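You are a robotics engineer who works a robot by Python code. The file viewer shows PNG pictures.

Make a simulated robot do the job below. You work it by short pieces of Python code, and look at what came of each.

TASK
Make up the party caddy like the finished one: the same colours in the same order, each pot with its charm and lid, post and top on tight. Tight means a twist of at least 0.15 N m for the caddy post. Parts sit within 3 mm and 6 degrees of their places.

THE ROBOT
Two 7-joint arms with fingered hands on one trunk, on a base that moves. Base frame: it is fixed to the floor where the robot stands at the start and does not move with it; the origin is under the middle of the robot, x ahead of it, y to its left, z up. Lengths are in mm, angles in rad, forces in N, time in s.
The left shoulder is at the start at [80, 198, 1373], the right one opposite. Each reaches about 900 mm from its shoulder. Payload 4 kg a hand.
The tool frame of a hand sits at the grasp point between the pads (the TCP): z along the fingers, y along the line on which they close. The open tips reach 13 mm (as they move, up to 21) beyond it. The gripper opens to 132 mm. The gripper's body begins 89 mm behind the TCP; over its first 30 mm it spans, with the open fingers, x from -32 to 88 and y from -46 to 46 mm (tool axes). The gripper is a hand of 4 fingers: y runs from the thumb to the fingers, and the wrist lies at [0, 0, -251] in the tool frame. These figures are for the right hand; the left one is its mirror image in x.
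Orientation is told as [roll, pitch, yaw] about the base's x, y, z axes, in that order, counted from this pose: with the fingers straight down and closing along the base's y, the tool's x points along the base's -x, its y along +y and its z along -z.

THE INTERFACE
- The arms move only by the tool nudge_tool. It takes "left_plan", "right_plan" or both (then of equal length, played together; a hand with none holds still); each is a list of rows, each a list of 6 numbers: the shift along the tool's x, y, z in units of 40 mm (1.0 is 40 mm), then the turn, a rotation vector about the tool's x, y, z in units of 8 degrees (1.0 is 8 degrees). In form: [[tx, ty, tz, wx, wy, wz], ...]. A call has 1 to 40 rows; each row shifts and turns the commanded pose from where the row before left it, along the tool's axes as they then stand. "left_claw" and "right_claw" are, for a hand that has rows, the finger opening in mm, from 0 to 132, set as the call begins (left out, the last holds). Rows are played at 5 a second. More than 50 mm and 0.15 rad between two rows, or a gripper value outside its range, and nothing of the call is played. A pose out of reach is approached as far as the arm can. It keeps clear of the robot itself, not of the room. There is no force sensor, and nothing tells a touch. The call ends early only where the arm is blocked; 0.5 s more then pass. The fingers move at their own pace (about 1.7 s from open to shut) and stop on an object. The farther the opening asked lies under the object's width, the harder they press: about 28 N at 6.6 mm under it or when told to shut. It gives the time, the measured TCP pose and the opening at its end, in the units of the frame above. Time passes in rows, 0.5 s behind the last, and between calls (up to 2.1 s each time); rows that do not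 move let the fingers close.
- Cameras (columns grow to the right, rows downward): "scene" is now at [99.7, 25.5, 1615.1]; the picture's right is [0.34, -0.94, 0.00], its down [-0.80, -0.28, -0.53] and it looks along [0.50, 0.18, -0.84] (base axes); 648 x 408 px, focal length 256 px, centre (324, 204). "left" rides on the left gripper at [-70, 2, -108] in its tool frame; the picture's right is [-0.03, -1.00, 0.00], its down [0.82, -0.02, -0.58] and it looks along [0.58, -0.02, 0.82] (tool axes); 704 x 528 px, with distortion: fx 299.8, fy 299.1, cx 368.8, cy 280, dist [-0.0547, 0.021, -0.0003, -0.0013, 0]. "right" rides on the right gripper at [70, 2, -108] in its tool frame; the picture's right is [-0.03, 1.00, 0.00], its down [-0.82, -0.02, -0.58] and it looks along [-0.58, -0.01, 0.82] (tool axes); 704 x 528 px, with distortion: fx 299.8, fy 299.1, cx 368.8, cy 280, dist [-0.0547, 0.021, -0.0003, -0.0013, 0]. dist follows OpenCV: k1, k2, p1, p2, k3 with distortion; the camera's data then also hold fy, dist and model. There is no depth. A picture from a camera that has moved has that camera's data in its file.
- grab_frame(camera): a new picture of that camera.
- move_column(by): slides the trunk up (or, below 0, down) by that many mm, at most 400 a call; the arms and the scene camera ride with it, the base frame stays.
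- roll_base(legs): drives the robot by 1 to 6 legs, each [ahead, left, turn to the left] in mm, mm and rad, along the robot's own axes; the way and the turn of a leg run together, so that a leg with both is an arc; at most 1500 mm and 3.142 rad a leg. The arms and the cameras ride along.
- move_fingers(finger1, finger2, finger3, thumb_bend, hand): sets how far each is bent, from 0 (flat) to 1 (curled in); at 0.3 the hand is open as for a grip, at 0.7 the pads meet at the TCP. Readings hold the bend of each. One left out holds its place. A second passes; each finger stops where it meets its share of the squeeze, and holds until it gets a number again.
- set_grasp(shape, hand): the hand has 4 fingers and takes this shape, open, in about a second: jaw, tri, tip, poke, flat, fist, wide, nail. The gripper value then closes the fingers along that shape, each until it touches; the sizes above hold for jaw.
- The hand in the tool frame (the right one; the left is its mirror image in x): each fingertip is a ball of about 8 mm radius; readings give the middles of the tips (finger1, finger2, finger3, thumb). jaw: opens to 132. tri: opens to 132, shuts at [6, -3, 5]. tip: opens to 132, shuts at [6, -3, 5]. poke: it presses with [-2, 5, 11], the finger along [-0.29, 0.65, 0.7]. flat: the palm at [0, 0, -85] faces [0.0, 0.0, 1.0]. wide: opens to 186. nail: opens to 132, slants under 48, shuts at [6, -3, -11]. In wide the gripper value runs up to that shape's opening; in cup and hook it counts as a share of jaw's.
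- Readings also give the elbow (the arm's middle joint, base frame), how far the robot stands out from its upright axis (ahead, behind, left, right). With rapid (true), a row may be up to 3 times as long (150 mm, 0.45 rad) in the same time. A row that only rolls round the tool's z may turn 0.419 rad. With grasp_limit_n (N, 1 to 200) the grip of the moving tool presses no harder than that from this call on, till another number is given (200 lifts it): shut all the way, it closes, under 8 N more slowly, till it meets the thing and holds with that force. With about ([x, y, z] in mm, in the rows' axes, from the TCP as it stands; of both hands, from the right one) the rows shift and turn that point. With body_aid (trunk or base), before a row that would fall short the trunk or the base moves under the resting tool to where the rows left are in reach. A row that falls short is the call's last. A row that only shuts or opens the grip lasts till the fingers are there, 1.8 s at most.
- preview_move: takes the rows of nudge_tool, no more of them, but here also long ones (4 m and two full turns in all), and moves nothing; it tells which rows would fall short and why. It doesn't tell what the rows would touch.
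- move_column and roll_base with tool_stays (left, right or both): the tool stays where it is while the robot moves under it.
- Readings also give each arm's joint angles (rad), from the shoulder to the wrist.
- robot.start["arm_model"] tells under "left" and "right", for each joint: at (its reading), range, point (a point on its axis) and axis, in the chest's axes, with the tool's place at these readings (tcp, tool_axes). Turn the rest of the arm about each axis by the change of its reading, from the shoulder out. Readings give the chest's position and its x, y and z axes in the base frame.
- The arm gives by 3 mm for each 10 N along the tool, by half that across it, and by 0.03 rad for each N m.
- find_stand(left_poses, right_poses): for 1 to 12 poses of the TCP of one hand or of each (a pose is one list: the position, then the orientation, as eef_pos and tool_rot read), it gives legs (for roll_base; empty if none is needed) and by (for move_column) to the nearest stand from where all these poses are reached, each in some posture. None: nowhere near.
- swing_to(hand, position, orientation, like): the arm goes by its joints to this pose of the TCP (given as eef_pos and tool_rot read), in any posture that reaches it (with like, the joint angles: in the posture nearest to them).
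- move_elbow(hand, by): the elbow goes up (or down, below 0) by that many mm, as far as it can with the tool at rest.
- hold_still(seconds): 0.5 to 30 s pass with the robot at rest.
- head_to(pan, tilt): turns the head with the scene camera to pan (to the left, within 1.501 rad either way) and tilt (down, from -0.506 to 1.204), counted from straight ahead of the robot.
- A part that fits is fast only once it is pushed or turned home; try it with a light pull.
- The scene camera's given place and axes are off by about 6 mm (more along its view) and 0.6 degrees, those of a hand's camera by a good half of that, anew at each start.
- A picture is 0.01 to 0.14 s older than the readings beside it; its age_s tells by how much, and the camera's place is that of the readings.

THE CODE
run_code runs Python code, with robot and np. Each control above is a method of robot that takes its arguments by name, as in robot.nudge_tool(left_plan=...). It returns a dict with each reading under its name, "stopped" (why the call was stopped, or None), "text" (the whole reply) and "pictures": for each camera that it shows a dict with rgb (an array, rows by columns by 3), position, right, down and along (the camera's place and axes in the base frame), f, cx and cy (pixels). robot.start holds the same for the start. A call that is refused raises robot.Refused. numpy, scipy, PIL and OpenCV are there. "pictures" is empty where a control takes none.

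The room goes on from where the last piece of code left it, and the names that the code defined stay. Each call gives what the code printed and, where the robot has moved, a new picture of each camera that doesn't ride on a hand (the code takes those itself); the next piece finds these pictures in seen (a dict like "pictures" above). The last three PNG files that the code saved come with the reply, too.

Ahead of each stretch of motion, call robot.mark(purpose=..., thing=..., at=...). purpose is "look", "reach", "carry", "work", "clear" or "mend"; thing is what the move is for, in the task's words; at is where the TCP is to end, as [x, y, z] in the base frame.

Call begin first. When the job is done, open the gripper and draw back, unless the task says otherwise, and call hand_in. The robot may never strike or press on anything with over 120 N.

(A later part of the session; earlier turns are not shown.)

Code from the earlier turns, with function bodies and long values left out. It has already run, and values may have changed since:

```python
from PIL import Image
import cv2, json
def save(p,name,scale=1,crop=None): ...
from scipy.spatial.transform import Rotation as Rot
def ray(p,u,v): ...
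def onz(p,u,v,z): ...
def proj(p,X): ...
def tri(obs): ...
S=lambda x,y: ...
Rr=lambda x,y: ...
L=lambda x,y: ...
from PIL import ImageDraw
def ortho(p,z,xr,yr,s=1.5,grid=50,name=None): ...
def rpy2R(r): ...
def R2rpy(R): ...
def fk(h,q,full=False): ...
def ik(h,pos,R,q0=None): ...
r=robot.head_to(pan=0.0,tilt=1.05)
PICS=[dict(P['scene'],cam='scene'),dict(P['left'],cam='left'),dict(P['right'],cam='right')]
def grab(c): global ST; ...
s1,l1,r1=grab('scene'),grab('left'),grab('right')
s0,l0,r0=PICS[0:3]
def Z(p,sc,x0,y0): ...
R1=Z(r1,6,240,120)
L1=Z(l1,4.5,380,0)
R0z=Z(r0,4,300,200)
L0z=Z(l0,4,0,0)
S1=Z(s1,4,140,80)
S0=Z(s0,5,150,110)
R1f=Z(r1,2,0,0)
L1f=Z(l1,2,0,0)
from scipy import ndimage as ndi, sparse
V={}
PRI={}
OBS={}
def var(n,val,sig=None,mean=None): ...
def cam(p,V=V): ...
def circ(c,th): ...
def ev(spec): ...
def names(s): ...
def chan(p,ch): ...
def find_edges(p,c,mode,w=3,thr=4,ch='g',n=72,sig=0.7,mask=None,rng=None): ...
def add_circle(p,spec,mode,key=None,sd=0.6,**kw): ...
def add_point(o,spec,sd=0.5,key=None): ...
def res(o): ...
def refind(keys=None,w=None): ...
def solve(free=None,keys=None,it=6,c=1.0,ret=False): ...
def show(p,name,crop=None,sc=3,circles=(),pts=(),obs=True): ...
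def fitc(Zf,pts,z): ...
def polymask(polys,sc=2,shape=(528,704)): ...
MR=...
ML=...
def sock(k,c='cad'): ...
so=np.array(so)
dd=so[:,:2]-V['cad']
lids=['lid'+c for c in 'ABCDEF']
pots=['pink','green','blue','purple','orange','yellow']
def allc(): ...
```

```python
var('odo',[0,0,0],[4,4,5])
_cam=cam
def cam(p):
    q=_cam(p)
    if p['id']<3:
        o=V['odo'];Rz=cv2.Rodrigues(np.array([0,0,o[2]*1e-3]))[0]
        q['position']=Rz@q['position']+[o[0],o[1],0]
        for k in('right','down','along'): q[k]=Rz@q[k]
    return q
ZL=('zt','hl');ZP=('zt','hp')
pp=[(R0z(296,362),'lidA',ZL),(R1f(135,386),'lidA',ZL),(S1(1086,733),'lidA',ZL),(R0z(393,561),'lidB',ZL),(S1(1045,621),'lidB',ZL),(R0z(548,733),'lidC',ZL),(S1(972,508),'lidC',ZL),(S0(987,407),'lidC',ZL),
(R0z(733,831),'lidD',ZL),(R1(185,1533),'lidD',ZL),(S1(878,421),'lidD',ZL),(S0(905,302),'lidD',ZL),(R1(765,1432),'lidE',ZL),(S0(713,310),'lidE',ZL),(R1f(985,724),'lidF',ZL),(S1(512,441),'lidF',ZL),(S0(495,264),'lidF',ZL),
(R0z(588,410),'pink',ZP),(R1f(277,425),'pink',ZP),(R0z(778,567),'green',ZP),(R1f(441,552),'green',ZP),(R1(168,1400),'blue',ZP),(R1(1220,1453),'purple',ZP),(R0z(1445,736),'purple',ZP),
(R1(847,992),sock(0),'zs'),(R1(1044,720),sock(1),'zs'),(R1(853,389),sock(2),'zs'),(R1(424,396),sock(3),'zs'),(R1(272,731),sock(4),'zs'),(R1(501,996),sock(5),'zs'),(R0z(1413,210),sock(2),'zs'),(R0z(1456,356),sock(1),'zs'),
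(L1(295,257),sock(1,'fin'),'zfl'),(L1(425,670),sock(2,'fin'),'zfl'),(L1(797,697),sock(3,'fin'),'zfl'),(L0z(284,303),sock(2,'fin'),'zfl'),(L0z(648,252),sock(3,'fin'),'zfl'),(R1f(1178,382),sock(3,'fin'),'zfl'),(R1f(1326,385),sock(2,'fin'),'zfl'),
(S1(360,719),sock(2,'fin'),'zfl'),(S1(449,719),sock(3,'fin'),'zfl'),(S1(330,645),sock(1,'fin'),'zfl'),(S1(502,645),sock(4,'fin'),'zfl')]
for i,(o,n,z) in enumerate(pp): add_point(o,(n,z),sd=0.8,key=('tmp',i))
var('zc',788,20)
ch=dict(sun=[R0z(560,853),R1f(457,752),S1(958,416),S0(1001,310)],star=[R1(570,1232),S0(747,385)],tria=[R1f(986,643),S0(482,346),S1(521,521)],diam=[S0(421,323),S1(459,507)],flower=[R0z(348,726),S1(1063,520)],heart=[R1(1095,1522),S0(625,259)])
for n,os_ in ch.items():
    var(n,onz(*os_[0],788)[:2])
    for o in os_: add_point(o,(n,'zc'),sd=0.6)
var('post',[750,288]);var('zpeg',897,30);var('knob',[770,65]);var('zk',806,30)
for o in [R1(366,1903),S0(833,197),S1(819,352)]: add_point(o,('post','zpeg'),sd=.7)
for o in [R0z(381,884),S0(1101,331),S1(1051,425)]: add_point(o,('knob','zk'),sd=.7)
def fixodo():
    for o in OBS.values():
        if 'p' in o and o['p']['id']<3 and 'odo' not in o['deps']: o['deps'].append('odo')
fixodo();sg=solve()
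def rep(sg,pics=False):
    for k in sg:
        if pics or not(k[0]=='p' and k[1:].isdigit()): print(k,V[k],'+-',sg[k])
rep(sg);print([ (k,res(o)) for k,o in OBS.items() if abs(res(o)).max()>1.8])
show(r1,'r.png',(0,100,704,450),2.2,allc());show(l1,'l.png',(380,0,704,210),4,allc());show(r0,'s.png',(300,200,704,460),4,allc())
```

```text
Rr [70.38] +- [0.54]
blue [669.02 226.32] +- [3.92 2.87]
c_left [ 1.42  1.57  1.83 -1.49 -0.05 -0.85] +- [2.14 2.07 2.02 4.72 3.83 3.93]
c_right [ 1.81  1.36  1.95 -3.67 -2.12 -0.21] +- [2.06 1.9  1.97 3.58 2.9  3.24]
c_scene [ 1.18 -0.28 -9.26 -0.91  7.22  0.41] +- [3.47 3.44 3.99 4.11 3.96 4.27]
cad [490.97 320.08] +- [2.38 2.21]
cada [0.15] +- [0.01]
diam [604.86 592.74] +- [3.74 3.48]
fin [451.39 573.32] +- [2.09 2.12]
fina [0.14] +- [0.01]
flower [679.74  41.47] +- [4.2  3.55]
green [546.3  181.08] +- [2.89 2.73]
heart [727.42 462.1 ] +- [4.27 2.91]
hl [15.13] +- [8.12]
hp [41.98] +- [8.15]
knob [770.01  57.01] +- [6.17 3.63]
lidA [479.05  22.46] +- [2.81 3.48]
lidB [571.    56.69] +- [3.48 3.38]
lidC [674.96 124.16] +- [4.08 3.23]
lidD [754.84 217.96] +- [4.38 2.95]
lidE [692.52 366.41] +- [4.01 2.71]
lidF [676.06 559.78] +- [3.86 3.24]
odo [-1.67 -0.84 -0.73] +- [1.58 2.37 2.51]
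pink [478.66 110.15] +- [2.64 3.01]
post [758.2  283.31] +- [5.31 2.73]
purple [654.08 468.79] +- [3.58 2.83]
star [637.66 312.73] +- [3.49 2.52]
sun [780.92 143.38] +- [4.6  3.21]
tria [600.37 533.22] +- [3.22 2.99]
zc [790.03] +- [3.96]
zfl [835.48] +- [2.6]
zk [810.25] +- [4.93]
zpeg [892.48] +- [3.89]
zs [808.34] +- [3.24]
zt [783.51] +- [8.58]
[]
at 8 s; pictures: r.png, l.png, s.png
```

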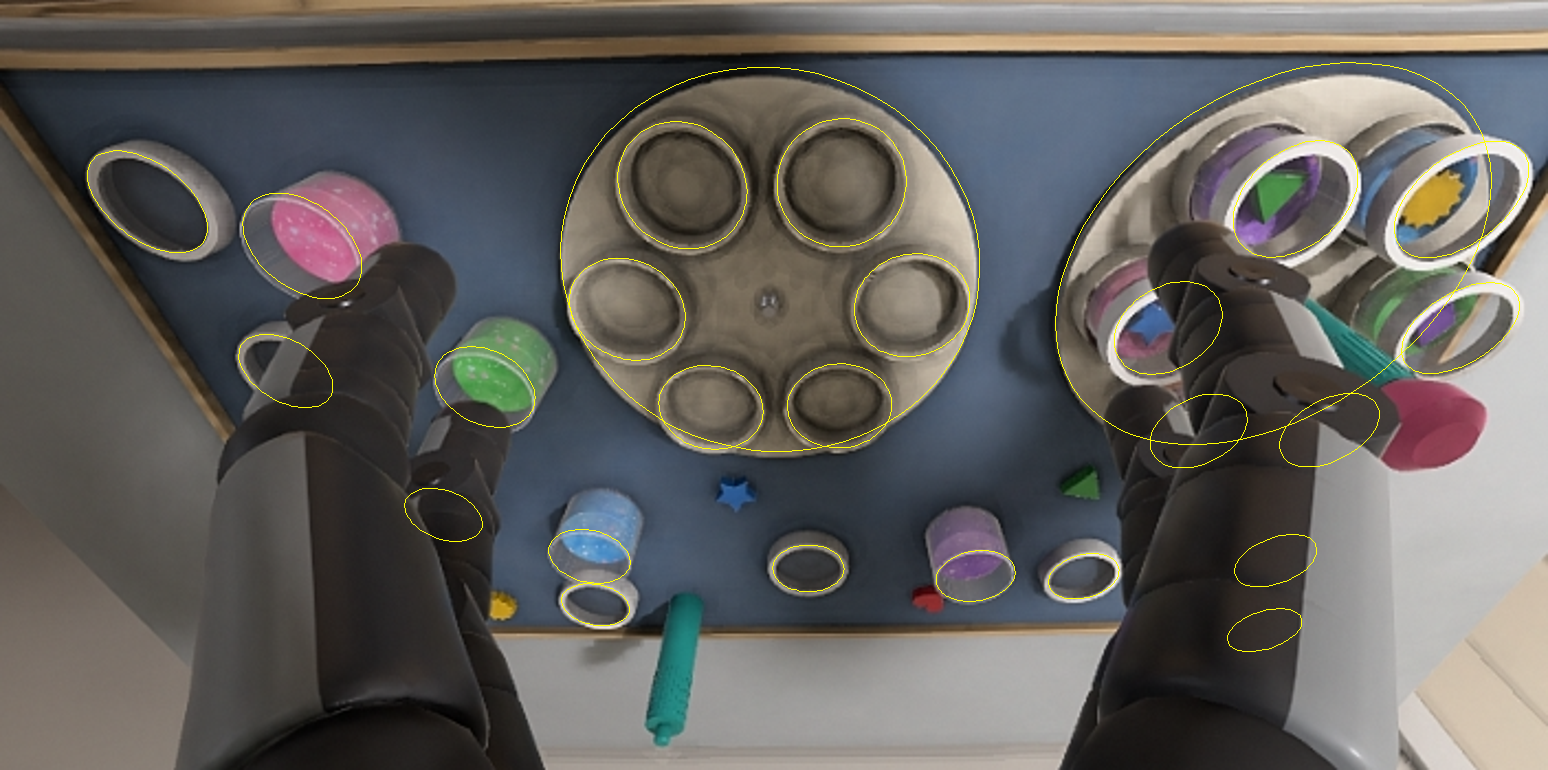

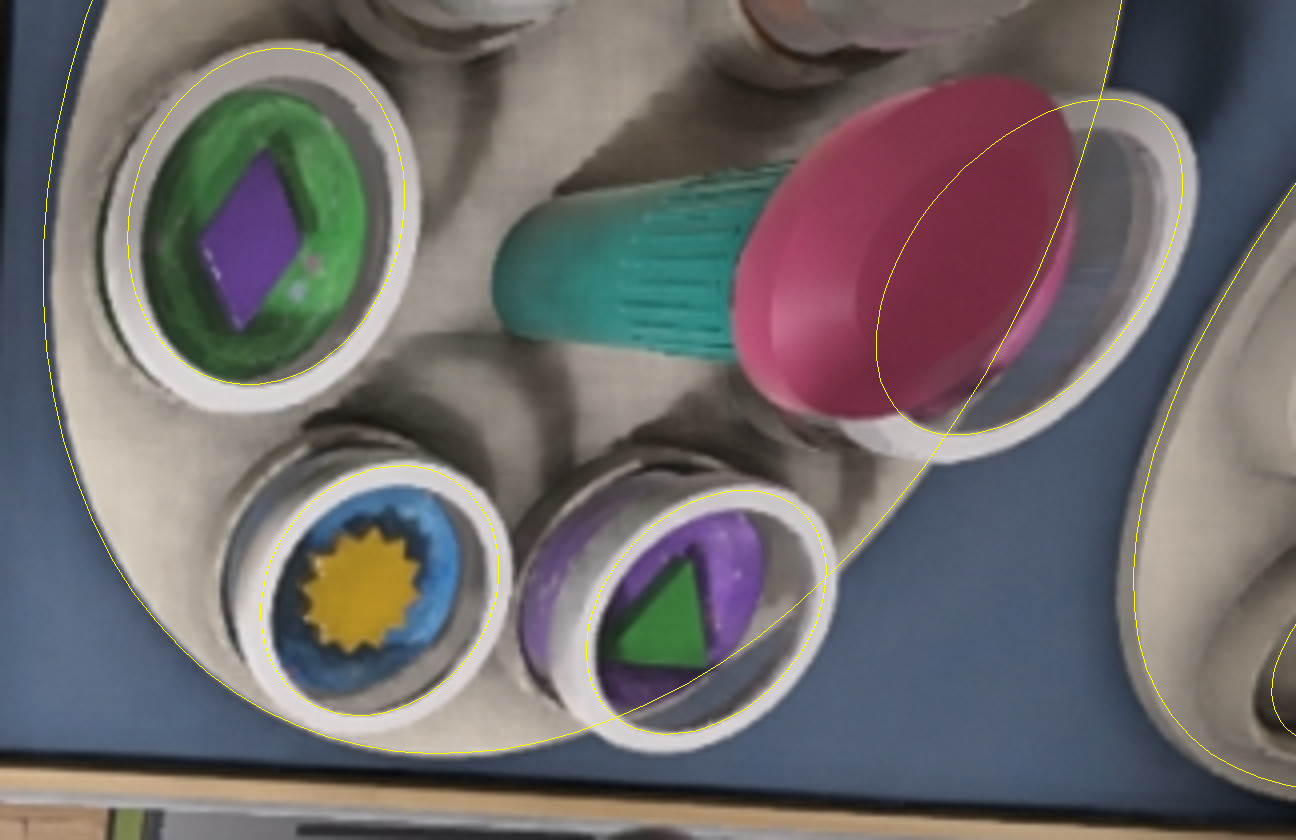

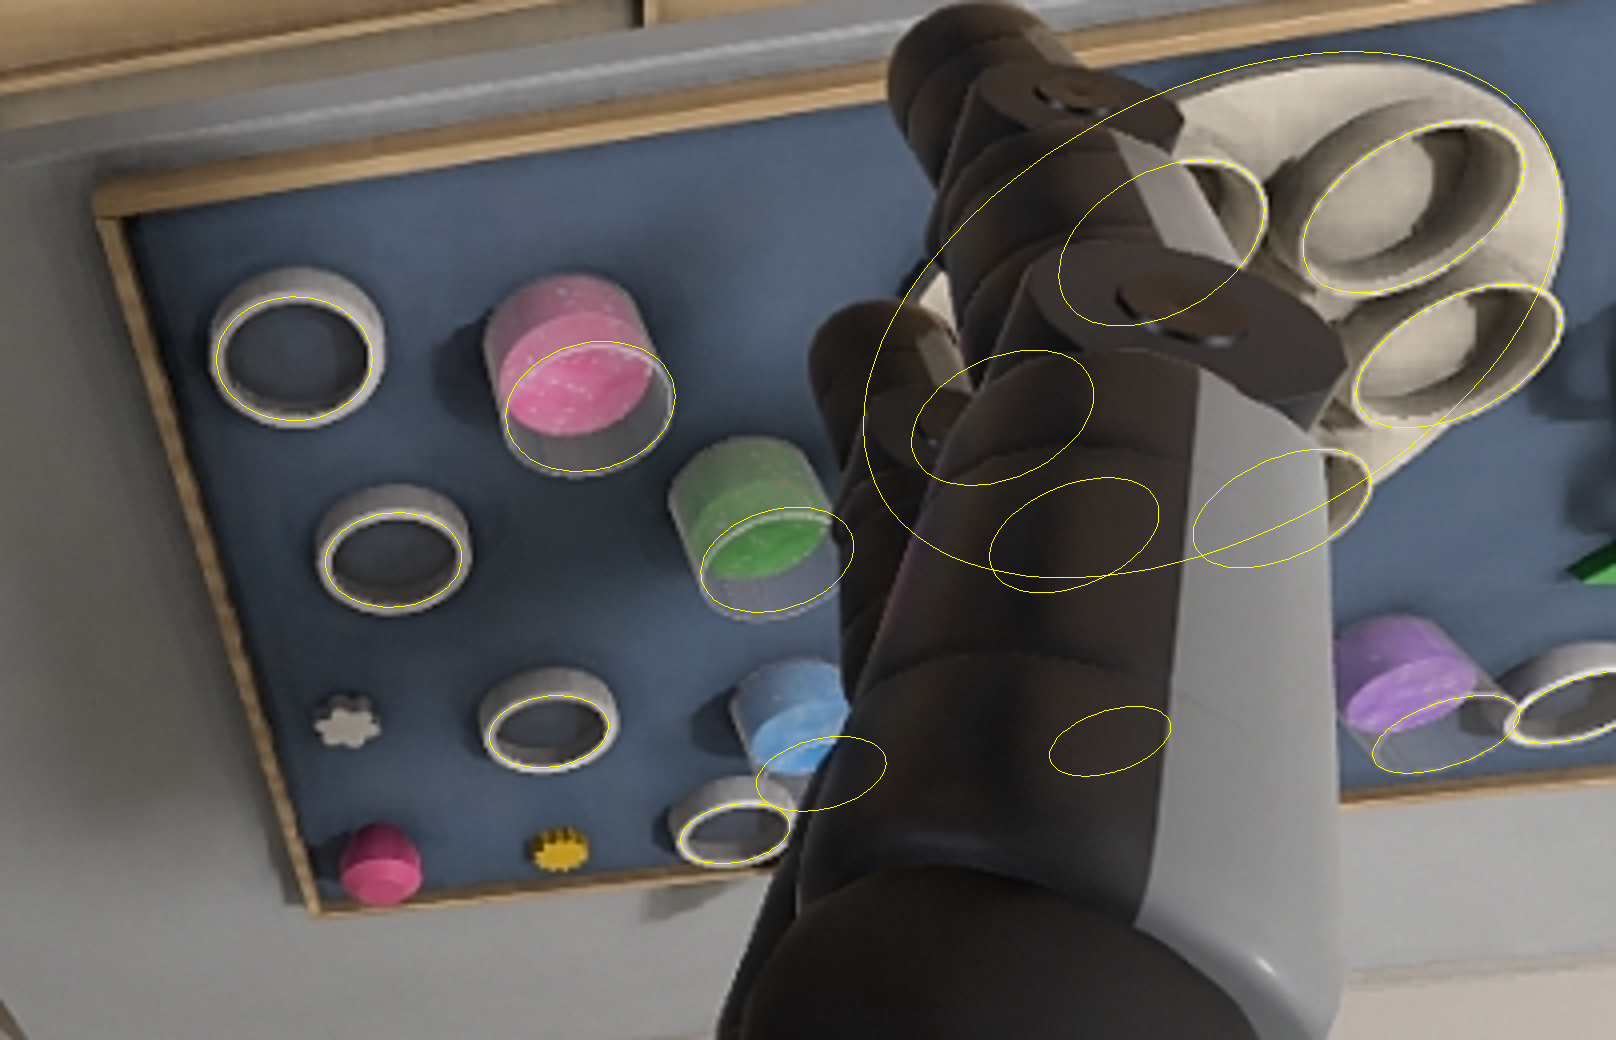

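```python
def incam(p,c,margin=0):
    q=cam(p); d=c[:3]-q['position']
    if d@q['along']<20 or np.hypot(d@q['right'],d@q['down'])>1.9*(d@q['along']): return False
    u,v=proj(q,c[:3])[0];H,W=p['rgb'].shape[:2]
    return -margin<u<W+margin and -margin<v<H+margin
V['Rli'][0]=22.3;V['Rl'][0]=27.7;V['Rp'][0]=25.5
for p,ls in((r0,'ABCDF'),(r1,'ADEF')):
    for c in ls: add_circle(p,('lid'+c,ZL,'Rli'),'+',w=2,thr=8,ch='min')
for p,ls in((s0,'CDEF'),(s1,'ABCDF')):
    for c in ls: add_circle(p,('lid'+c,ZL,'Rlm'),'ridge',w=1.2,thr=15,n=24,ch='min')
for p,ls in((r0,['pink','green','purple']),(r1,['pink','green','purple','blue'])):
    for c in ls: add_circle(p,(c,ZP,'Rp'),'ridge',w=2.2,thr=6)
for p,ks in((r0,(0,1,2,3)),(r1,range(6)),(l0,(2,3))):
    for k in ks: add_circle(p,(sock(k),'zs','Rs'),'ridge',w=2,thr=4,sig=.9)
for p,ks in((l1,(1,2,3)),(l0,(2,3)),(r1,(1,2,3))):
    for k in ks: add_circle(p,(sock(k,'fin'),'zfl','Rli'),'+',w=3,thr=6,ch='min')
fixodo();sg=solve(it=4)
for k in [k for k in OBS if k[0]=='tmp']: del OBS[k]
refind();sg=solve(it=4);refind(w=1.5);sg=solve(it=4);rep(sg,True)
def tool(p,h=None):
    h=h or p['cam'];st=p['st'];return np.array(st[h+'_eef_pos']),rpy2R(st[h+'_tool_rot'])
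def tips(p,h=None):
    h=h or p['cam'];t,R=tool(p,h);return np.array(p['st'][h+'_fingertips'])@R.T+t
def sph(q,X,r,n=48):
    d=X-q['position'];D=np.linalg.norm(d);d/=D;a=np.cross(d,[.3,.5,.8]);a/=np.linalg.norm(a);b=np.cross(d,a);th=np.linspace(0,2*np.pi,n)
    rr=r*D/np.sqrt(D*D-r*r)
    return proj(q,X+rr*(np.outer(np.cos(th),a)+np.outer(np.sin(th),b)))
def showtips(p,crop,sc,r=8,gam=.6):
    p2=dict(p);p2['rgb']=(255*(p['rgb']/255.)**gam).astype(np.uint8)
    im=show(p2,None,crop,sc);d=ImageDraw.Draw(im)
    for X in tips(p):
        for q,col in((p,(255,0,0)),(cam(p),(0,255,255))):
            d.line([tuple(x) for x in (sph(q,X,r)+.5-np.array(crop[:2]))*sc],fill=col)
    return im
def sheet(ims,name,cols=2):
    w=max(i.width for i in ims);h=max(i.height for i in ims);rows=(len(ims)+cols-1)//cols
    S_=Image.new('RGB',(w*cols,h*rows))
    for k,i in enumerate(ims): S_.paste(i,(k%cols*w,k//cols*h))
    S_.save(name)
sheet([showtips(p,c,5) for p in(l1,r1) for c in((130,185,260,325),(480,185,610,325))],'l.png')
show(r1,'r.png',(0,100,704,450),2.2)
```

```text
Rli [22.57] +- [0.14]
Rlm [24.96] +- [0.23]
Rp [24.57] +- [0.16]
Rr [70.1] +- [0.41]
Rs [28.48] +- [0.17]
blue [666.34 228.15] +- [2.76 2.44]
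c_left [ 1.2   0.66 -0.29 -5.9   1.91 -0.23] +- [2.04 1.89 1.77 3.67 2.29 2.83]
c_right [ 2.31 -0.43  1.42 -1.93 -1.05 -0.22] +- [1.87 1.78 1.71 1.67 2.09 2.66]
c_scene [ 2.37  0.49 -6.45 -2.    5.13 -0.21] +- [3.18 3.28 3.6  3.61 3.42 3.26]
cad [489.57 320.66] +- [2.02 1.96]
cada [0.15] +- [0.]
diam [603.64 592.66] +- [3.18 2.91]
fin [451.1 572.7] +- [1.92 1.81]
fina [0.15] +- [0.]
flower [678.23  42.87] +- [3.6  3.34]
green [546.31 181.97] +- [2.31 2.48]
heart [724.88 462.77] +- [3.57 2.41]
hl [14.71] +- [8.1]
hp [43.45] +- [8.09]
knob [768.45  58.37] +- [5.4  3.41]
lidA [477.87  24.85] +- [2.36 3.14]
lidB [570.23  58.47] +- [2.58 3.04]
lidC [673.45 126.28] +- [2.91 2.84]
lidD [752.8  220.05] +- [3.19 2.59]
lidE [691.2  367.45] +- [2.81 2.13]
lidF [674.25 560.14] +- [2.75 2.17]
odo [-0.64  0.16 -1.7 ] +- [1.18 1.87 1.43]
p0 [ 0.04  0.01 -0.02 -0.18  0.39 -0.24] +- [0.39 0.39 0.4  1.15 1.2  1.35]
p1 [-0.09  0.13  0.15 -1.2  -0.98  0.41] +- [0.37 0.38 0.38 1.38 1.33 1.36]
p2 [-0.04  0.05  0.27  0.46 -0.07  0.57] +- [0.37 0.37 0.37 1.18 1.2  1.21]
p3 [-0.01 -0.01 -0.01  0.12 -0.24  0.23] +- [0.39 0.39 0.4  1.16 1.21 1.35]
p4 [ 0.13 -0.11 -0.16  0.67  1.15 -0.43] +- [0.37 0.38 0.38 1.4  1.35 1.37]
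p5 [ 0.1  -0.06 -0.24 -0.63 -0.02 -0.59] +- [0.37 0.37 0.36 1.18 1.2  1.21]
pink [477.58 110.53] +- [2.22 2.74]
post [756.87 283.92] +- [4.81 2.53]
purple [649.88 467.82] +- [2.59 1.99]
star [635.36 313.35] +- [2.98 2.28]
sun [778.69 144.37] +- [3.82 2.98]
tria [598.11 533.81] +- [2.72 2.32]
zc [788.9] +- [2.97]
zfl [837.57] +- [2.42]
zk [808.93] +- [3.97]
zpeg [890.73] +- [3.19]
zs [808.84] +- [2.52]
zt [783.28] +- [8.37]
Traceback (most recent call last):
  File "code11", line 41, in <module>
    sheet([showtips(p,c,5) for p in(l1,r1) for c in((130,185,260,325),(480,185,610,325))],'l.png')
           ~~~~~~~~^^^^^^^
  File "code11", line 32, in showtips
    for X in tips(p):
             ~~~~^^^
  File "code11", line 24, in tips
    h=h or p['cam'];t,R=tool(p,h);return np.array(p['st'][h+'_fingertips'])@R.T+t
                        ~~~~^^^^^
  File "code11", line 22, in tool
    h=h or p['cam'];st=p['st'];return np.array(st[h+'_eef_pos']),rpy2R(st[h+'_tool_rot'])
                                               ~~^^^^^^^^^^^^^^
KeyError: 'left_eef_pos'
at 8 s; pictures: none, as the robot has not moved
```

```python
print(ST.keys())
strip=lambda r:{k:v for k,v in r.items() if k not in('pictures','text')}
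LAST=strip(r)
for p in(s1,l1,r1):p['st']=LAST
def grab(c):
    rr=robot.grab_frame(camera=c); p=dict(rr['pictures'][c]); p['cam']=c
    p['st']=dict(LAST); p['id']=len(PICS); PICS.append(p); return p
np.set_printoptions(precision=4,suppress=True)
for p in(l0,l1,r0,r1):
    t,R=tool(p);print(R.T@(p['position']-t),R.T@p['right'],R.T@p['along'])
np.set_printoptions(precision=2,suppress=True)
sheet([showtips(p,c,5) for p in(l1,r1) for c in((130,185,260,325),(480,185,610,325))],'l.png')
show(r1,'r.png',(0,100,704,450),2.2)
```

```text
dict_keys(['stopped', 'text', 'taken', 'pictures'])
[ -69.6       2.7082 -108.1973] [-0.0269 -0.9997 -0.0015] [ 0.5777 -0.0167  0.8161]
[ -70.117     2.1859 -106.7772] [-0.0246 -0.9998  0.0009] [ 0.5778 -0.0134  0.8161]
[  67.9916    2.1    -108.468 ] [-0.0236  0.9997  0.0008] [-0.5769 -0.0143  0.8168]
[  69.0018    1.5821 -108.4344] [-0.0231  0.9997 -0.0021] [-0.5776 -0.0116  0.8163]
at 8 s; pictures: l.png, r.png
```

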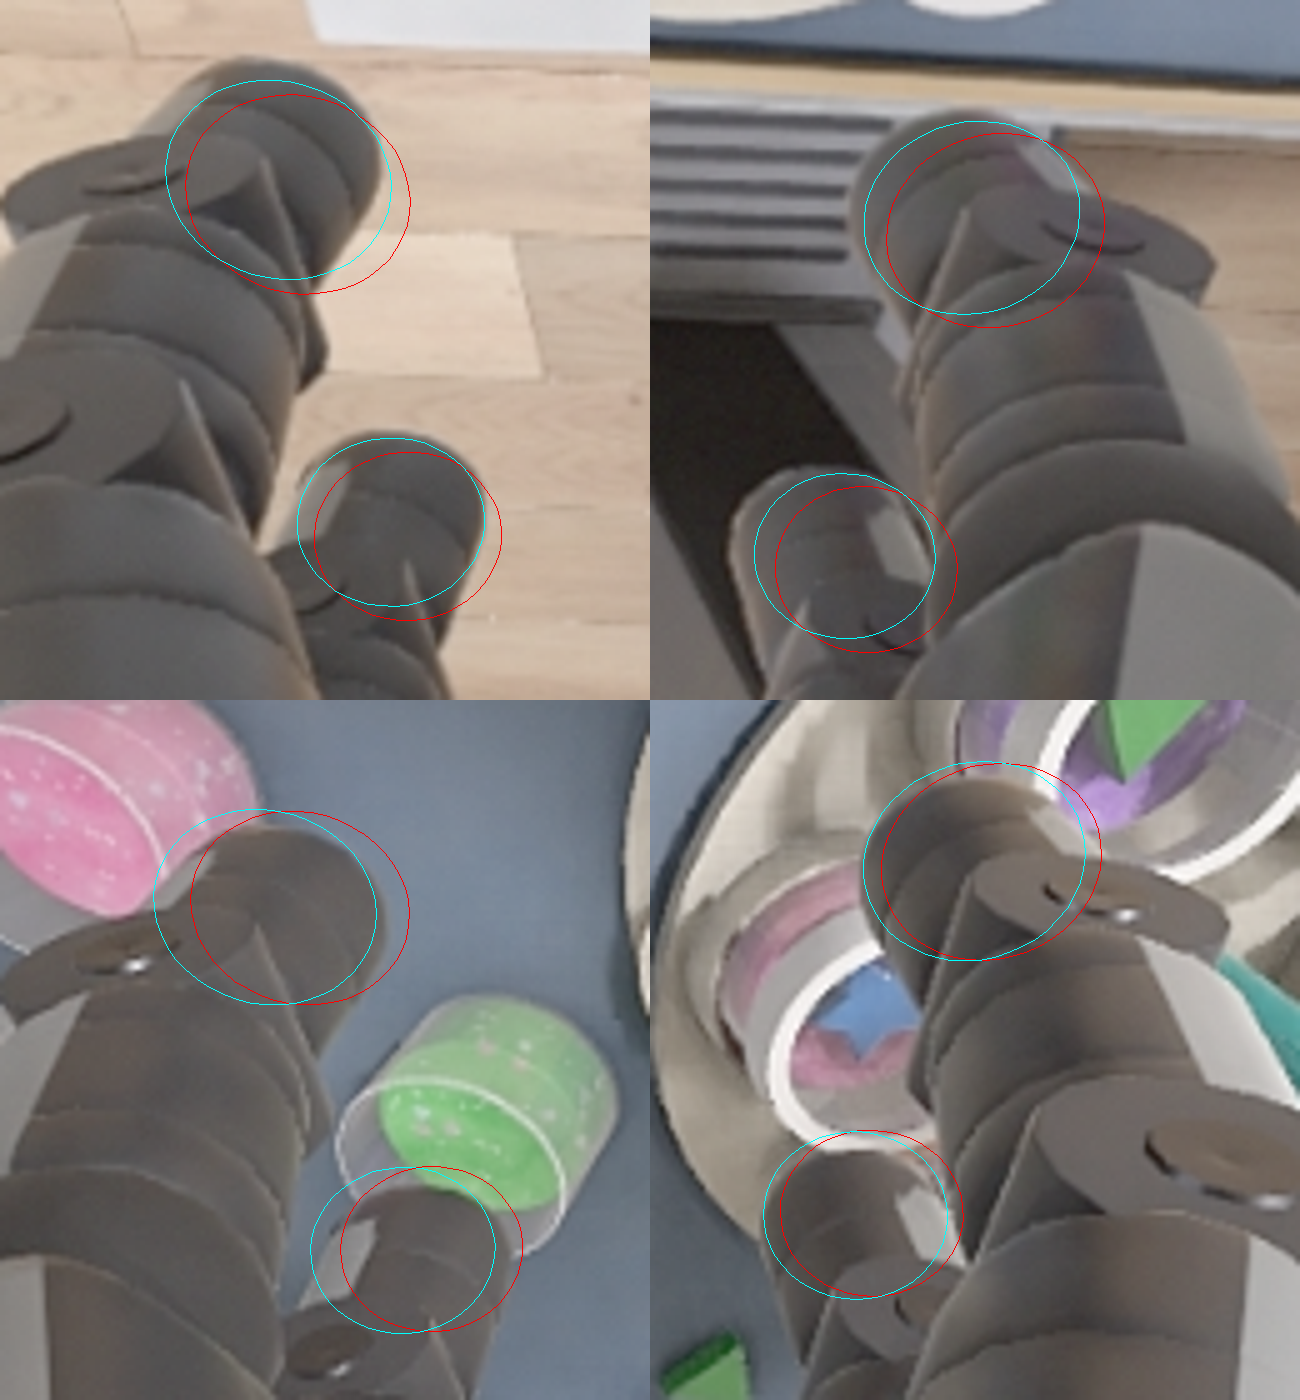

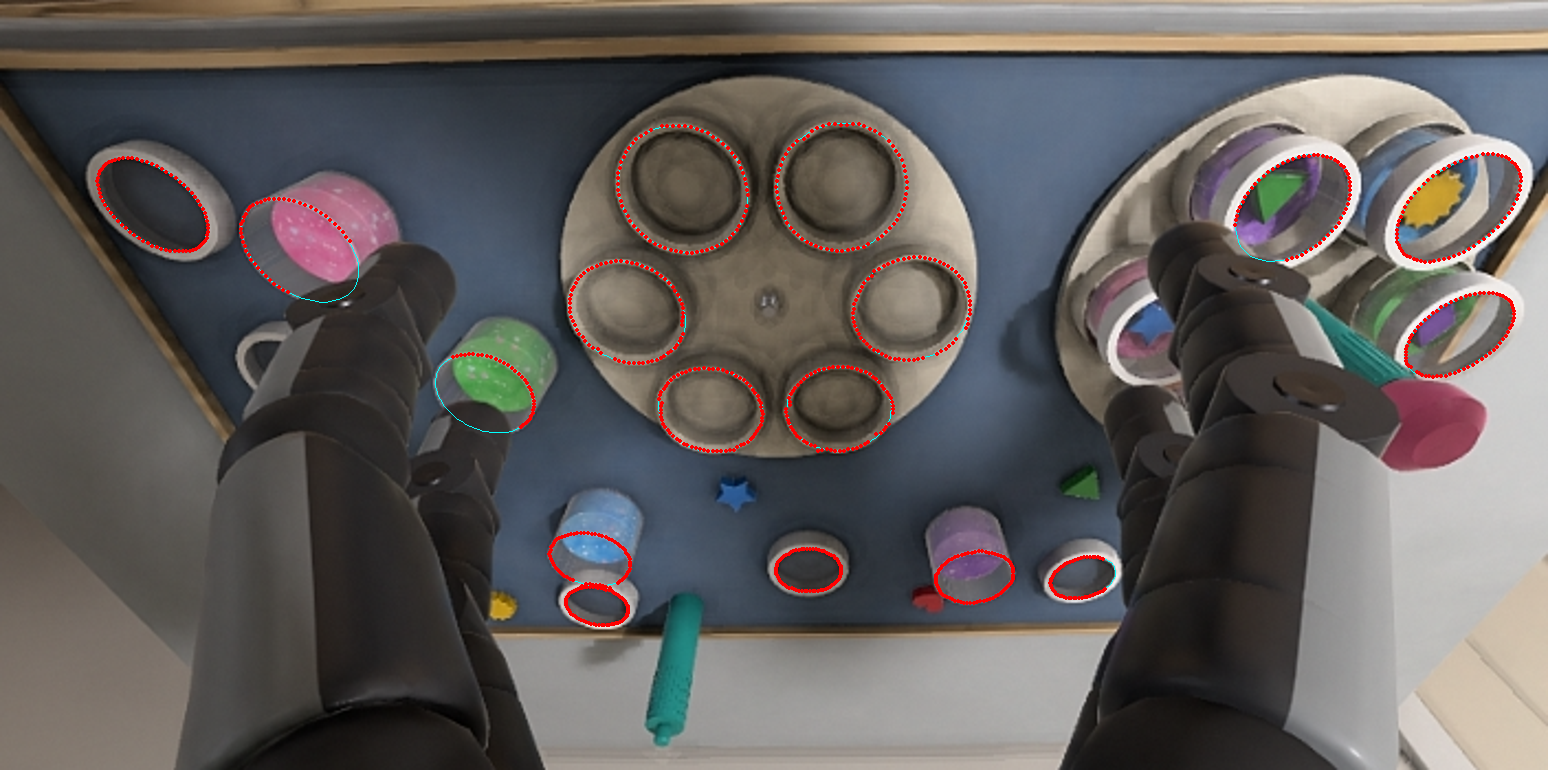

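```python
def mount(h):
    ps=[p for p in PICS if p['cam']==h and not p.get('nomount')]
    T=[];A=[]
    for p in ps:
        t,R=tool(p);T.append(R.T@(p['position']-t));A.append(R.T@np.stack([p['right'],p['down'],p['along']],1))
    u,_,vt=np.linalg.svd(np.mean(A,0))
    nom=np.array([-70 if h=='left' else 70,2,-108.])
    t=(np.sum(T,0)+4*nom)/(len(T)+4)
    return np.clip(t,nom-.5,nom+.5),u@vt
MT={h:mount(h) for h in('left','right')}
def tcam(p):
    # camera in the tool frame
    h=p['cam'];t,A=MT[h];d=V['c_'+h];B=A@cv2.Rodrigues(d[3:]*1e-3)[0]
    q=dict(p);q['position']=t+A@d[:3];q['right'],q['down'],q['along']=B.T;return q
var('rt',8,.3)
def add_tip(p,i,rng,w=5,X0=None):
    X0=np.array(p['st'][p['cam']+'_fingertips'][i] if X0 is None else X0);n='tip%d_%d'%(p['id'],i)
    if n not in V: var(n,X0,.3)
    q=tcam(p);uv=sph(q,V[n],8,97)[:-1];c=proj(q,V[n])[0];d=uv-c;ang=np.degrees(np.arctan2(d[:,1],d[:,0]))
    sel=np.where((ang-rng[0])%360<=(rng[1]-rng[0])%360)[0]
    t=np.roll(uv,1,0)-np.roll(uv,-1,0);nr=np.stack([t[:,1],-t[:,0]],1);nr/=np.linalg.norm(nr,axis=1)[:,None];nr*=np.sign((nr*d).sum(1))[:,None]
    s=np.arange(-w-3,w+3,.2);pts=uv[sel,None]+s[None,:,None]*nr[sel,None]
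    g=0
    for ch_ in range(3):
        pr=ndi.map_coordinates(p['rgb'][...,ch_].astype(float),[pts[...,1],pts[...,0]],order=1)
        g=g+(ndi.gaussian_filter1d(pr,3.5,axis=1,order=1)/.2)**2
    g=np.sqrt(g);g[:,abs(s)>w]=0;k=g.argmax(1);ok=g.max(1)>6
    m=(uv[sel]+s[k][:,None]*nr[sel])[ok];nn=nr[sel][ok];sel=sel[ok]
    f=lambda:((sph(tcam(p),V[n],V['rt'][0],97)[sel]-m)*nn).sum(1)
    OBS[n]=dict(t='f',f=f,sd=1.0,deps=[n,'c_'+p['cam'],'rt'],m=m,pp=p)
def add_tips(p,w=5):
    q=tcam(p)
    for i,X in enumerate(p['st'][p['cam']+'_fingertips']):
        add_tip(p,i,(-115,10) if proj(q,X)[0,0]<368 else (170,-65),w)
for w in(6,3):
    for p in(l0,l1,r0,r1):add_tips(p,w)
    sg=solve(it=4)
# more sizes
V['zpl'][0]=791;V['Rpl'][0]=106;var('Rpo',25,1);V['zt'][0]=782;V['hl'][0]=16;V['hp'][0]=44.8
def toward(p,xy,half):
    a=np.degrees(np.arctan2(*(p['position'][:2]-xy)[::-1]));return (a-half,a+half)
def away(p,xy,half):
    a=np.degrees(np.arctan2(*(xy-p['position'][:2])[::-1]));return (a-half,a+half)
for p,ls in((r0,'ABCD'),(r1,'AEF')):
    for c in ls:
        add_circle(p,('lid'+c,ZL,'Rl'),'-',w=2,thr=8,ch='min',rng=away(p,V['lid'+c],75))
        add_circle(p,('lid'+c,'zt','Rl'),'-',w=3,thr=4,ch=(1,0,0),rng=toward(p,V['lid'+c],60))
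for p,ls in((r0,['pink','green']),(r1,['pink','green','purple','blue'])):
    for c in ls: add_circle(p,(c,'zt','Rpo'),'-',w=3,thr=4,rng=toward(p,V[c],60))
for p,c in((r1,'cad'),(l0,'cad'),(l1,'fin'),(l0,'fin')): add_circle(p,(c,'zpl','Rpl'),'-',w=3,thr=10,ch=(1,0,0),rng=away(p,V[c],170 if p is r1 else 100))
fixodo();sg=solve(it=4);refind(w=2);sg=solve(it=4)
def rep(sg):
    for k in sg:
        if not(k[0]=='p' and k[1:].isdigit()) and not k.startswith('tip'): print(k,V[k],'+-',sg[k])
rep(sg)
def showtips(p,crop,sc,r=8,gam=.6):
    im=Image.fromarray((255*(p['rgb']/255.)**gam).astype(np.uint8)).crop(crop);im=im.resize((int(im.width*sc),int(im.height*sc)),Image.BICUBIC);d=ImageDraw.Draw(im)
    for X in p['st'][p['cam']+'_fingertips']:
        d.line([tuple(x) for x in (sph(tcam(p),np.array(X),r)+.5-np.array(crop[:2]))*sc],fill=(0,255,255))
    return im
sheet([showtips(p,c,5) for p in(l1,r1) for c in((130,185,260,325),(480,185,610,325))],'l.png')
show(r0,'r.png',(330,250,540,440),6)
```

```text
Rl [27.47] +- [0.12]
Rli [22.57] +- [0.05]
Rlm [24.95] +- [0.18]
Rp [24.58] +- [0.09]
Rpl [105.33] +- [0.24]
Rpo [23.15] +- [0.21]
Rr [70.09] +- [0.12]
Rs [28.48] +- [0.07]
blue [665.48 226.34] +- [0.87 0.65]
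c_left [ 2.66  0.58 -0.86 -7.93  0.62 -1.41] +- [0.29 0.34 0.26 2.26 1.57 1.16]
c_right [ 1.94 -1.01 -0.08 -0.4  -2.29  1.38] +- [0.25 0.25 0.26 1.47 1.3  1.08]
c_scene [ 2.59  0.93 -7.63 -2.66  5.89  1.56] +- [3.01 3.2  1.56 3.38 3.1  2.07]
cad [488.38 319.55] +- [0.51 0.46]
cada [0.15] +- [0.]
diam [602.81 591.3 ] +- [2.22 2.11]
fin [450.5  571.63] +- [0.45 0.41]
fina [0.14] +- [0.]
flower [676.25  41.34] +- [2.21 1.23]
green [544.95 180.51] +- [0.68 0.6 ]
heart [723.78 461.03] +- [2.23 1.32]
hl [11.34] +- [0.22]
hp [39.79] +- [0.29]
knob [766.73  56.68] +- [4.33 1.36]
lidA [475.85  23.81] +- [0.76 0.79]
lidB [568.21  57.18] +- [0.85 0.76]
lidC [671.63 124.73] +- [0.98 0.74]
lidD [751.07 218.46] +- [1.08 0.72]
lidE [689.9  365.76] +- [0.9  0.61]
lidF [673.19 558.55] +- [0.92 0.78]
odo [-0.83 -0.24 -1.38] +- [0.74 0.86 1.36]
pink [476.11 109.01] +- [0.67 0.67]
post [755.44 282.21] +- [3.86 1.09]
purple [648.9 466.2] +- [0.78 0.62]
rt [8.12] +- [0.09]
star [634.08 311.88] +- [1.75 0.97]
sun [776.85 142.59] +- [2.13 1.05]
tria [597.28 532.41] +- [1.54 1.33]
zc [789.38] +- [1.47]
zfl [838.29] +- [0.55]
zk [809.15] +- [3.1]
zpeg [891.22] +- [2.34]
zpl [795.39] +- [0.66]
zs [809.38] +- [0.56]
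zt [787.31] +- [0.71]
at 8 s; pictures: l.png, r.png
```

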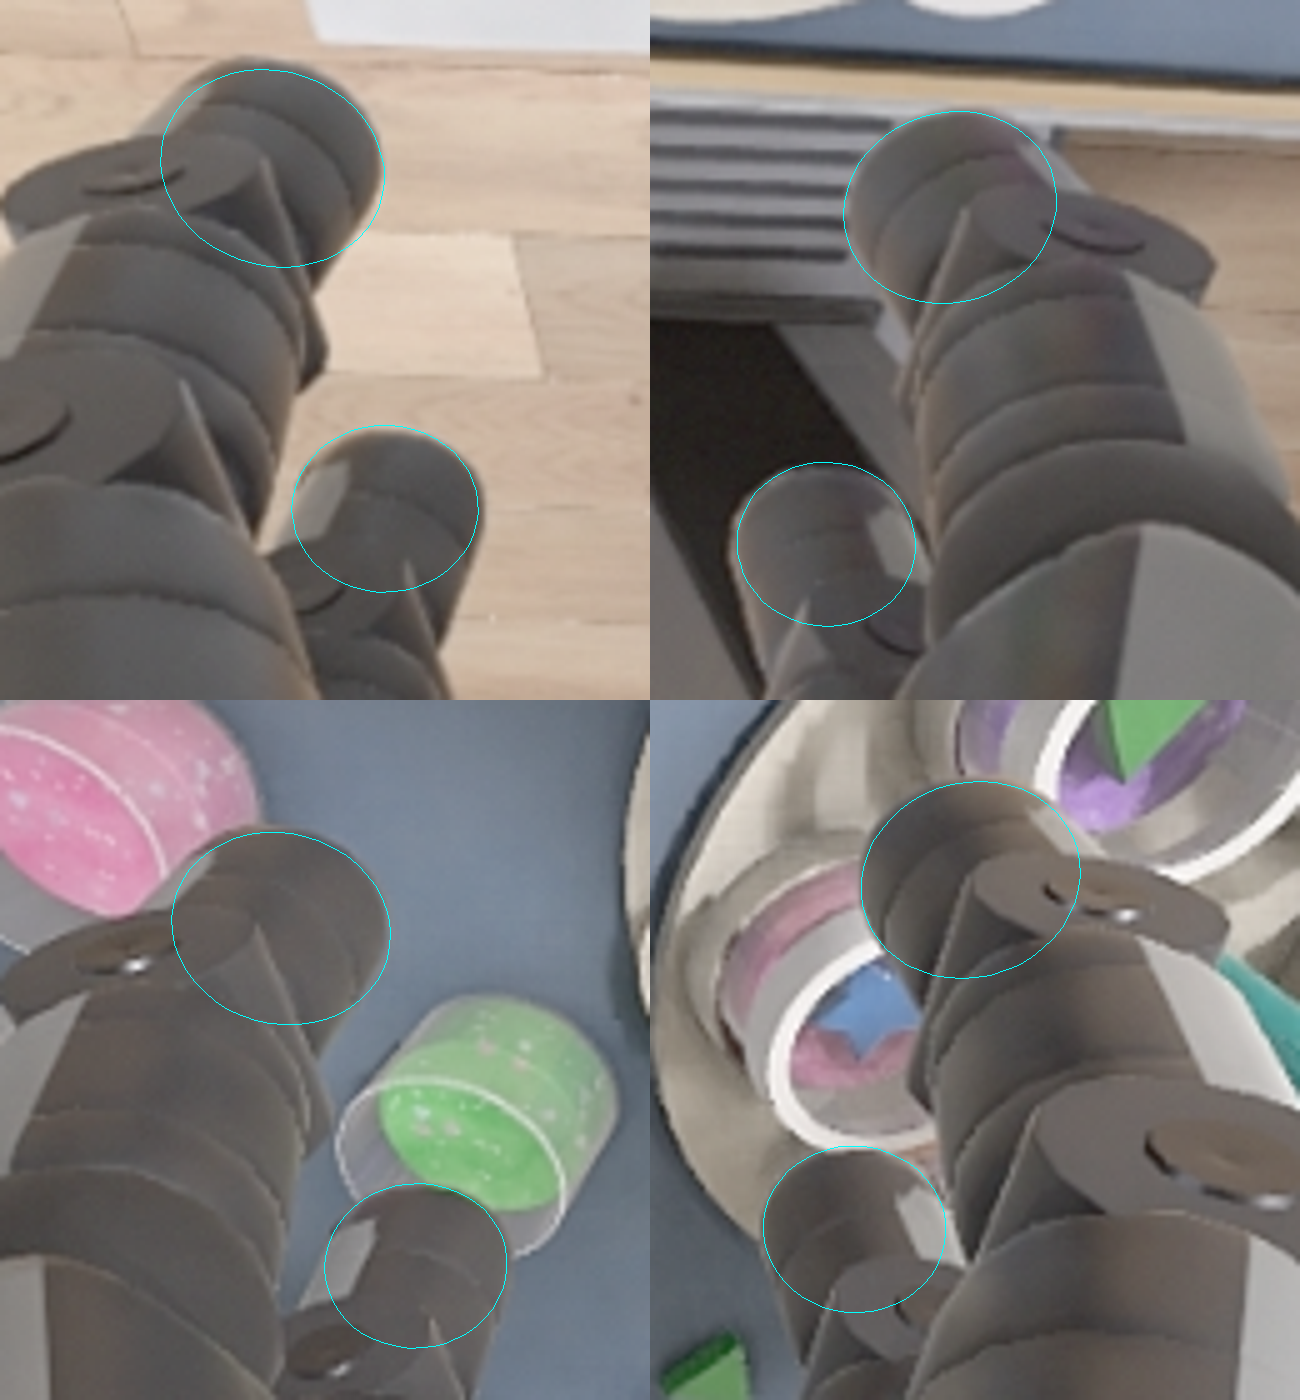

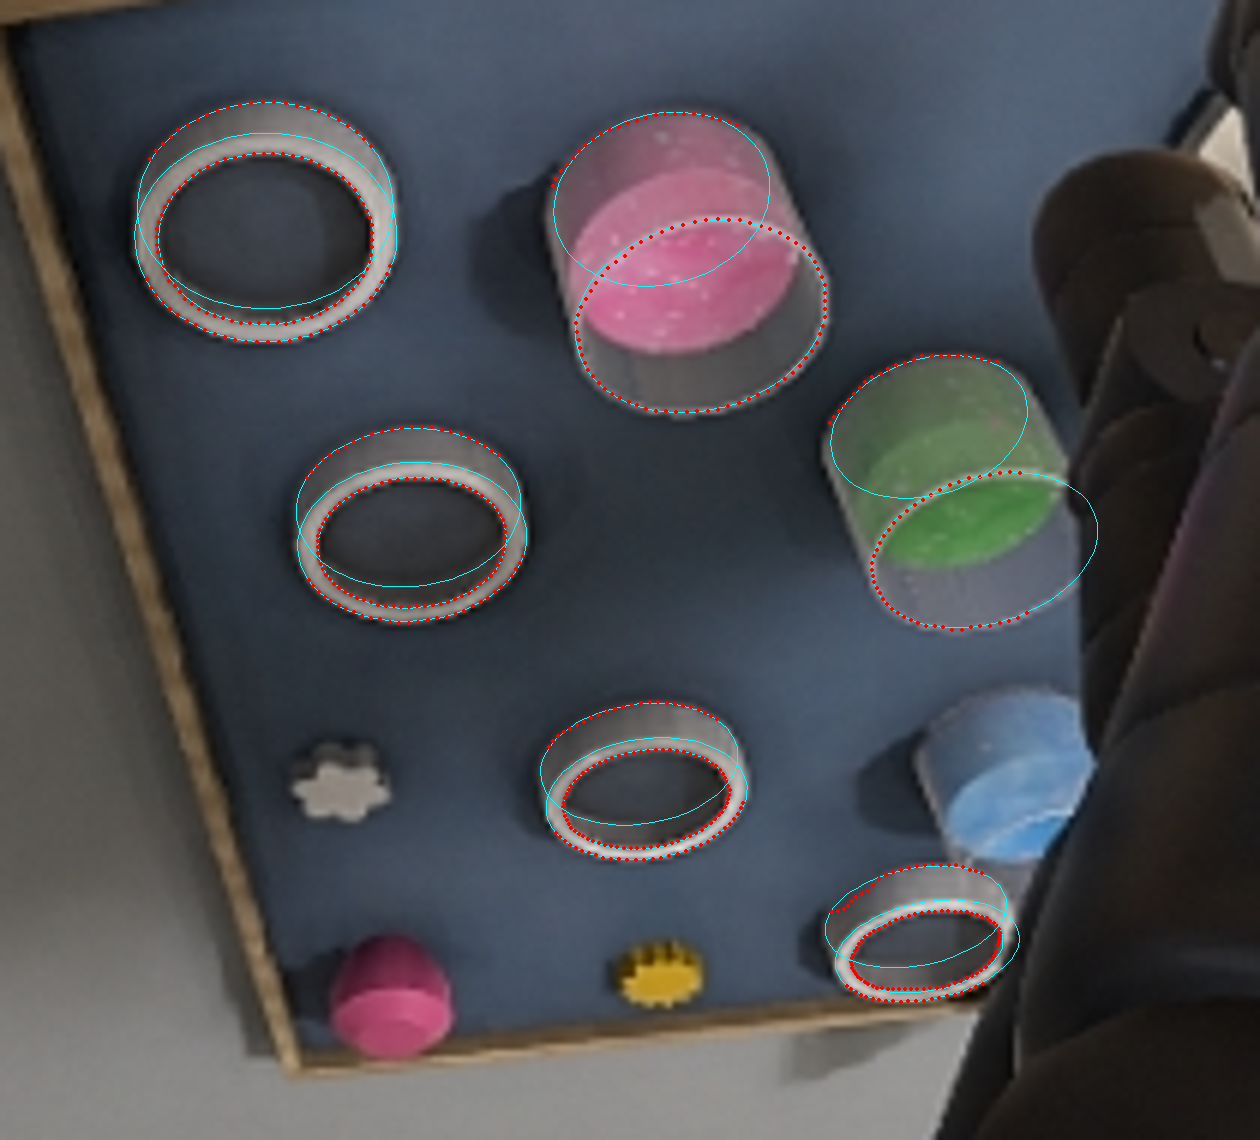

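```python
def Ryaw(d): return rpy2R([0,0,np.radians(d)])
def upd(r):
    global LAST
    LAST=strip(r)
    if r['stopped']: print('STOPPED:',r['stopped'])
    return r
def meas(h): return np.array(LAST[h+'_eef_pos'],float),rpy2R(LAST[h+'_tool_rot'])
def brief(h):
    t,R=meas(h);c=CMD[h]
    print(h,'t=%.1f'%LAST['time_s'],'pos',t,'err',t-c[0],'rpy',np.degrees(LAST[h+'_tool_rot']),'rerr',np.degrees(Rot.from_matrix(R@c[1].T).as_rotvec()),'w',LAST[h+'_width'],'q',np.array(LAST[h+'_joint angles']),'chest z',LAST['chest position'][2])
    print('   tips',LAST[h+'_fingertips'])
robot.mark(purpose="reach",thing="pots (trunk down to working height)",at=[402,328,891])
r=upd(robot.move_column(by=-100));print(r['text'])
CMD={h:meas(h) for h in('left','right')}
s2,l2,r2=grab('scene'),grab('left'),grab('right')
l2['mask']=ML;r2['mask']=MR
show(r2,'r.png',None,2,allc());show(l2,'l.png',None,2,allc())
```

```text
time_s: 9.7
left_eef_pos: [355.5, 682.3, 892.0]
left_tool_rot: [-0.003, 0.001, 0.162]
left_width: 131.9
left_shape: jaw
left_bend: [0.3, 0.3, 0.3, 0.3]
left_fingertips: [[-17.8, 73.8, 4.3], [17.4, 74.7, 4.5], [17.6, -74.0, 4.4], [-18.0, -73.7, 5.0]]
left_joint angles: [0.637, -0.686, 1.302, 1.447, 1.827, 2.88, 2.761]
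left_elbow: [152.1, 478.4, 1031.0]
right_eef_pos: [403.0, 327.2, 890.8]
right_tool_rot: [-0.002, 0.001, 0.16]
right_width: 131.8
right_shape: jaw
right_bend: [0.3, 0.3, 0.3, 0.3]
right_fingertips: [[18.5, 74.4, 5.4], [-17.6, 74.3, 5.4], [-17.9, -74.1, 4.9], [17.9, -74.0, 5.3]]
right_joint angles: [-0.744, -0.616, 1.288, 1.393, 1.827, 2.88, 1.002]
right_elbow: [224.4, 101.4, 1029.4]
trunk travel left (down, up): [-682.0, 158.0]
robot x, y, heading: [95.6, 256.9, 0.158]
stands out: [421.0, 275.0, 463.0, 347.0]
chest position: [95.1, 256.9, 1276.0]
chest axes: [[0.9871, 0.1604, -0.0009], [-0.1604, 0.9871, -0.0007], [0.0008, 0.0008, 1.0]]
head pan, tilt: [-0.002, 1.052]
at 10 s; pictures: scene, r.png, l.png
```

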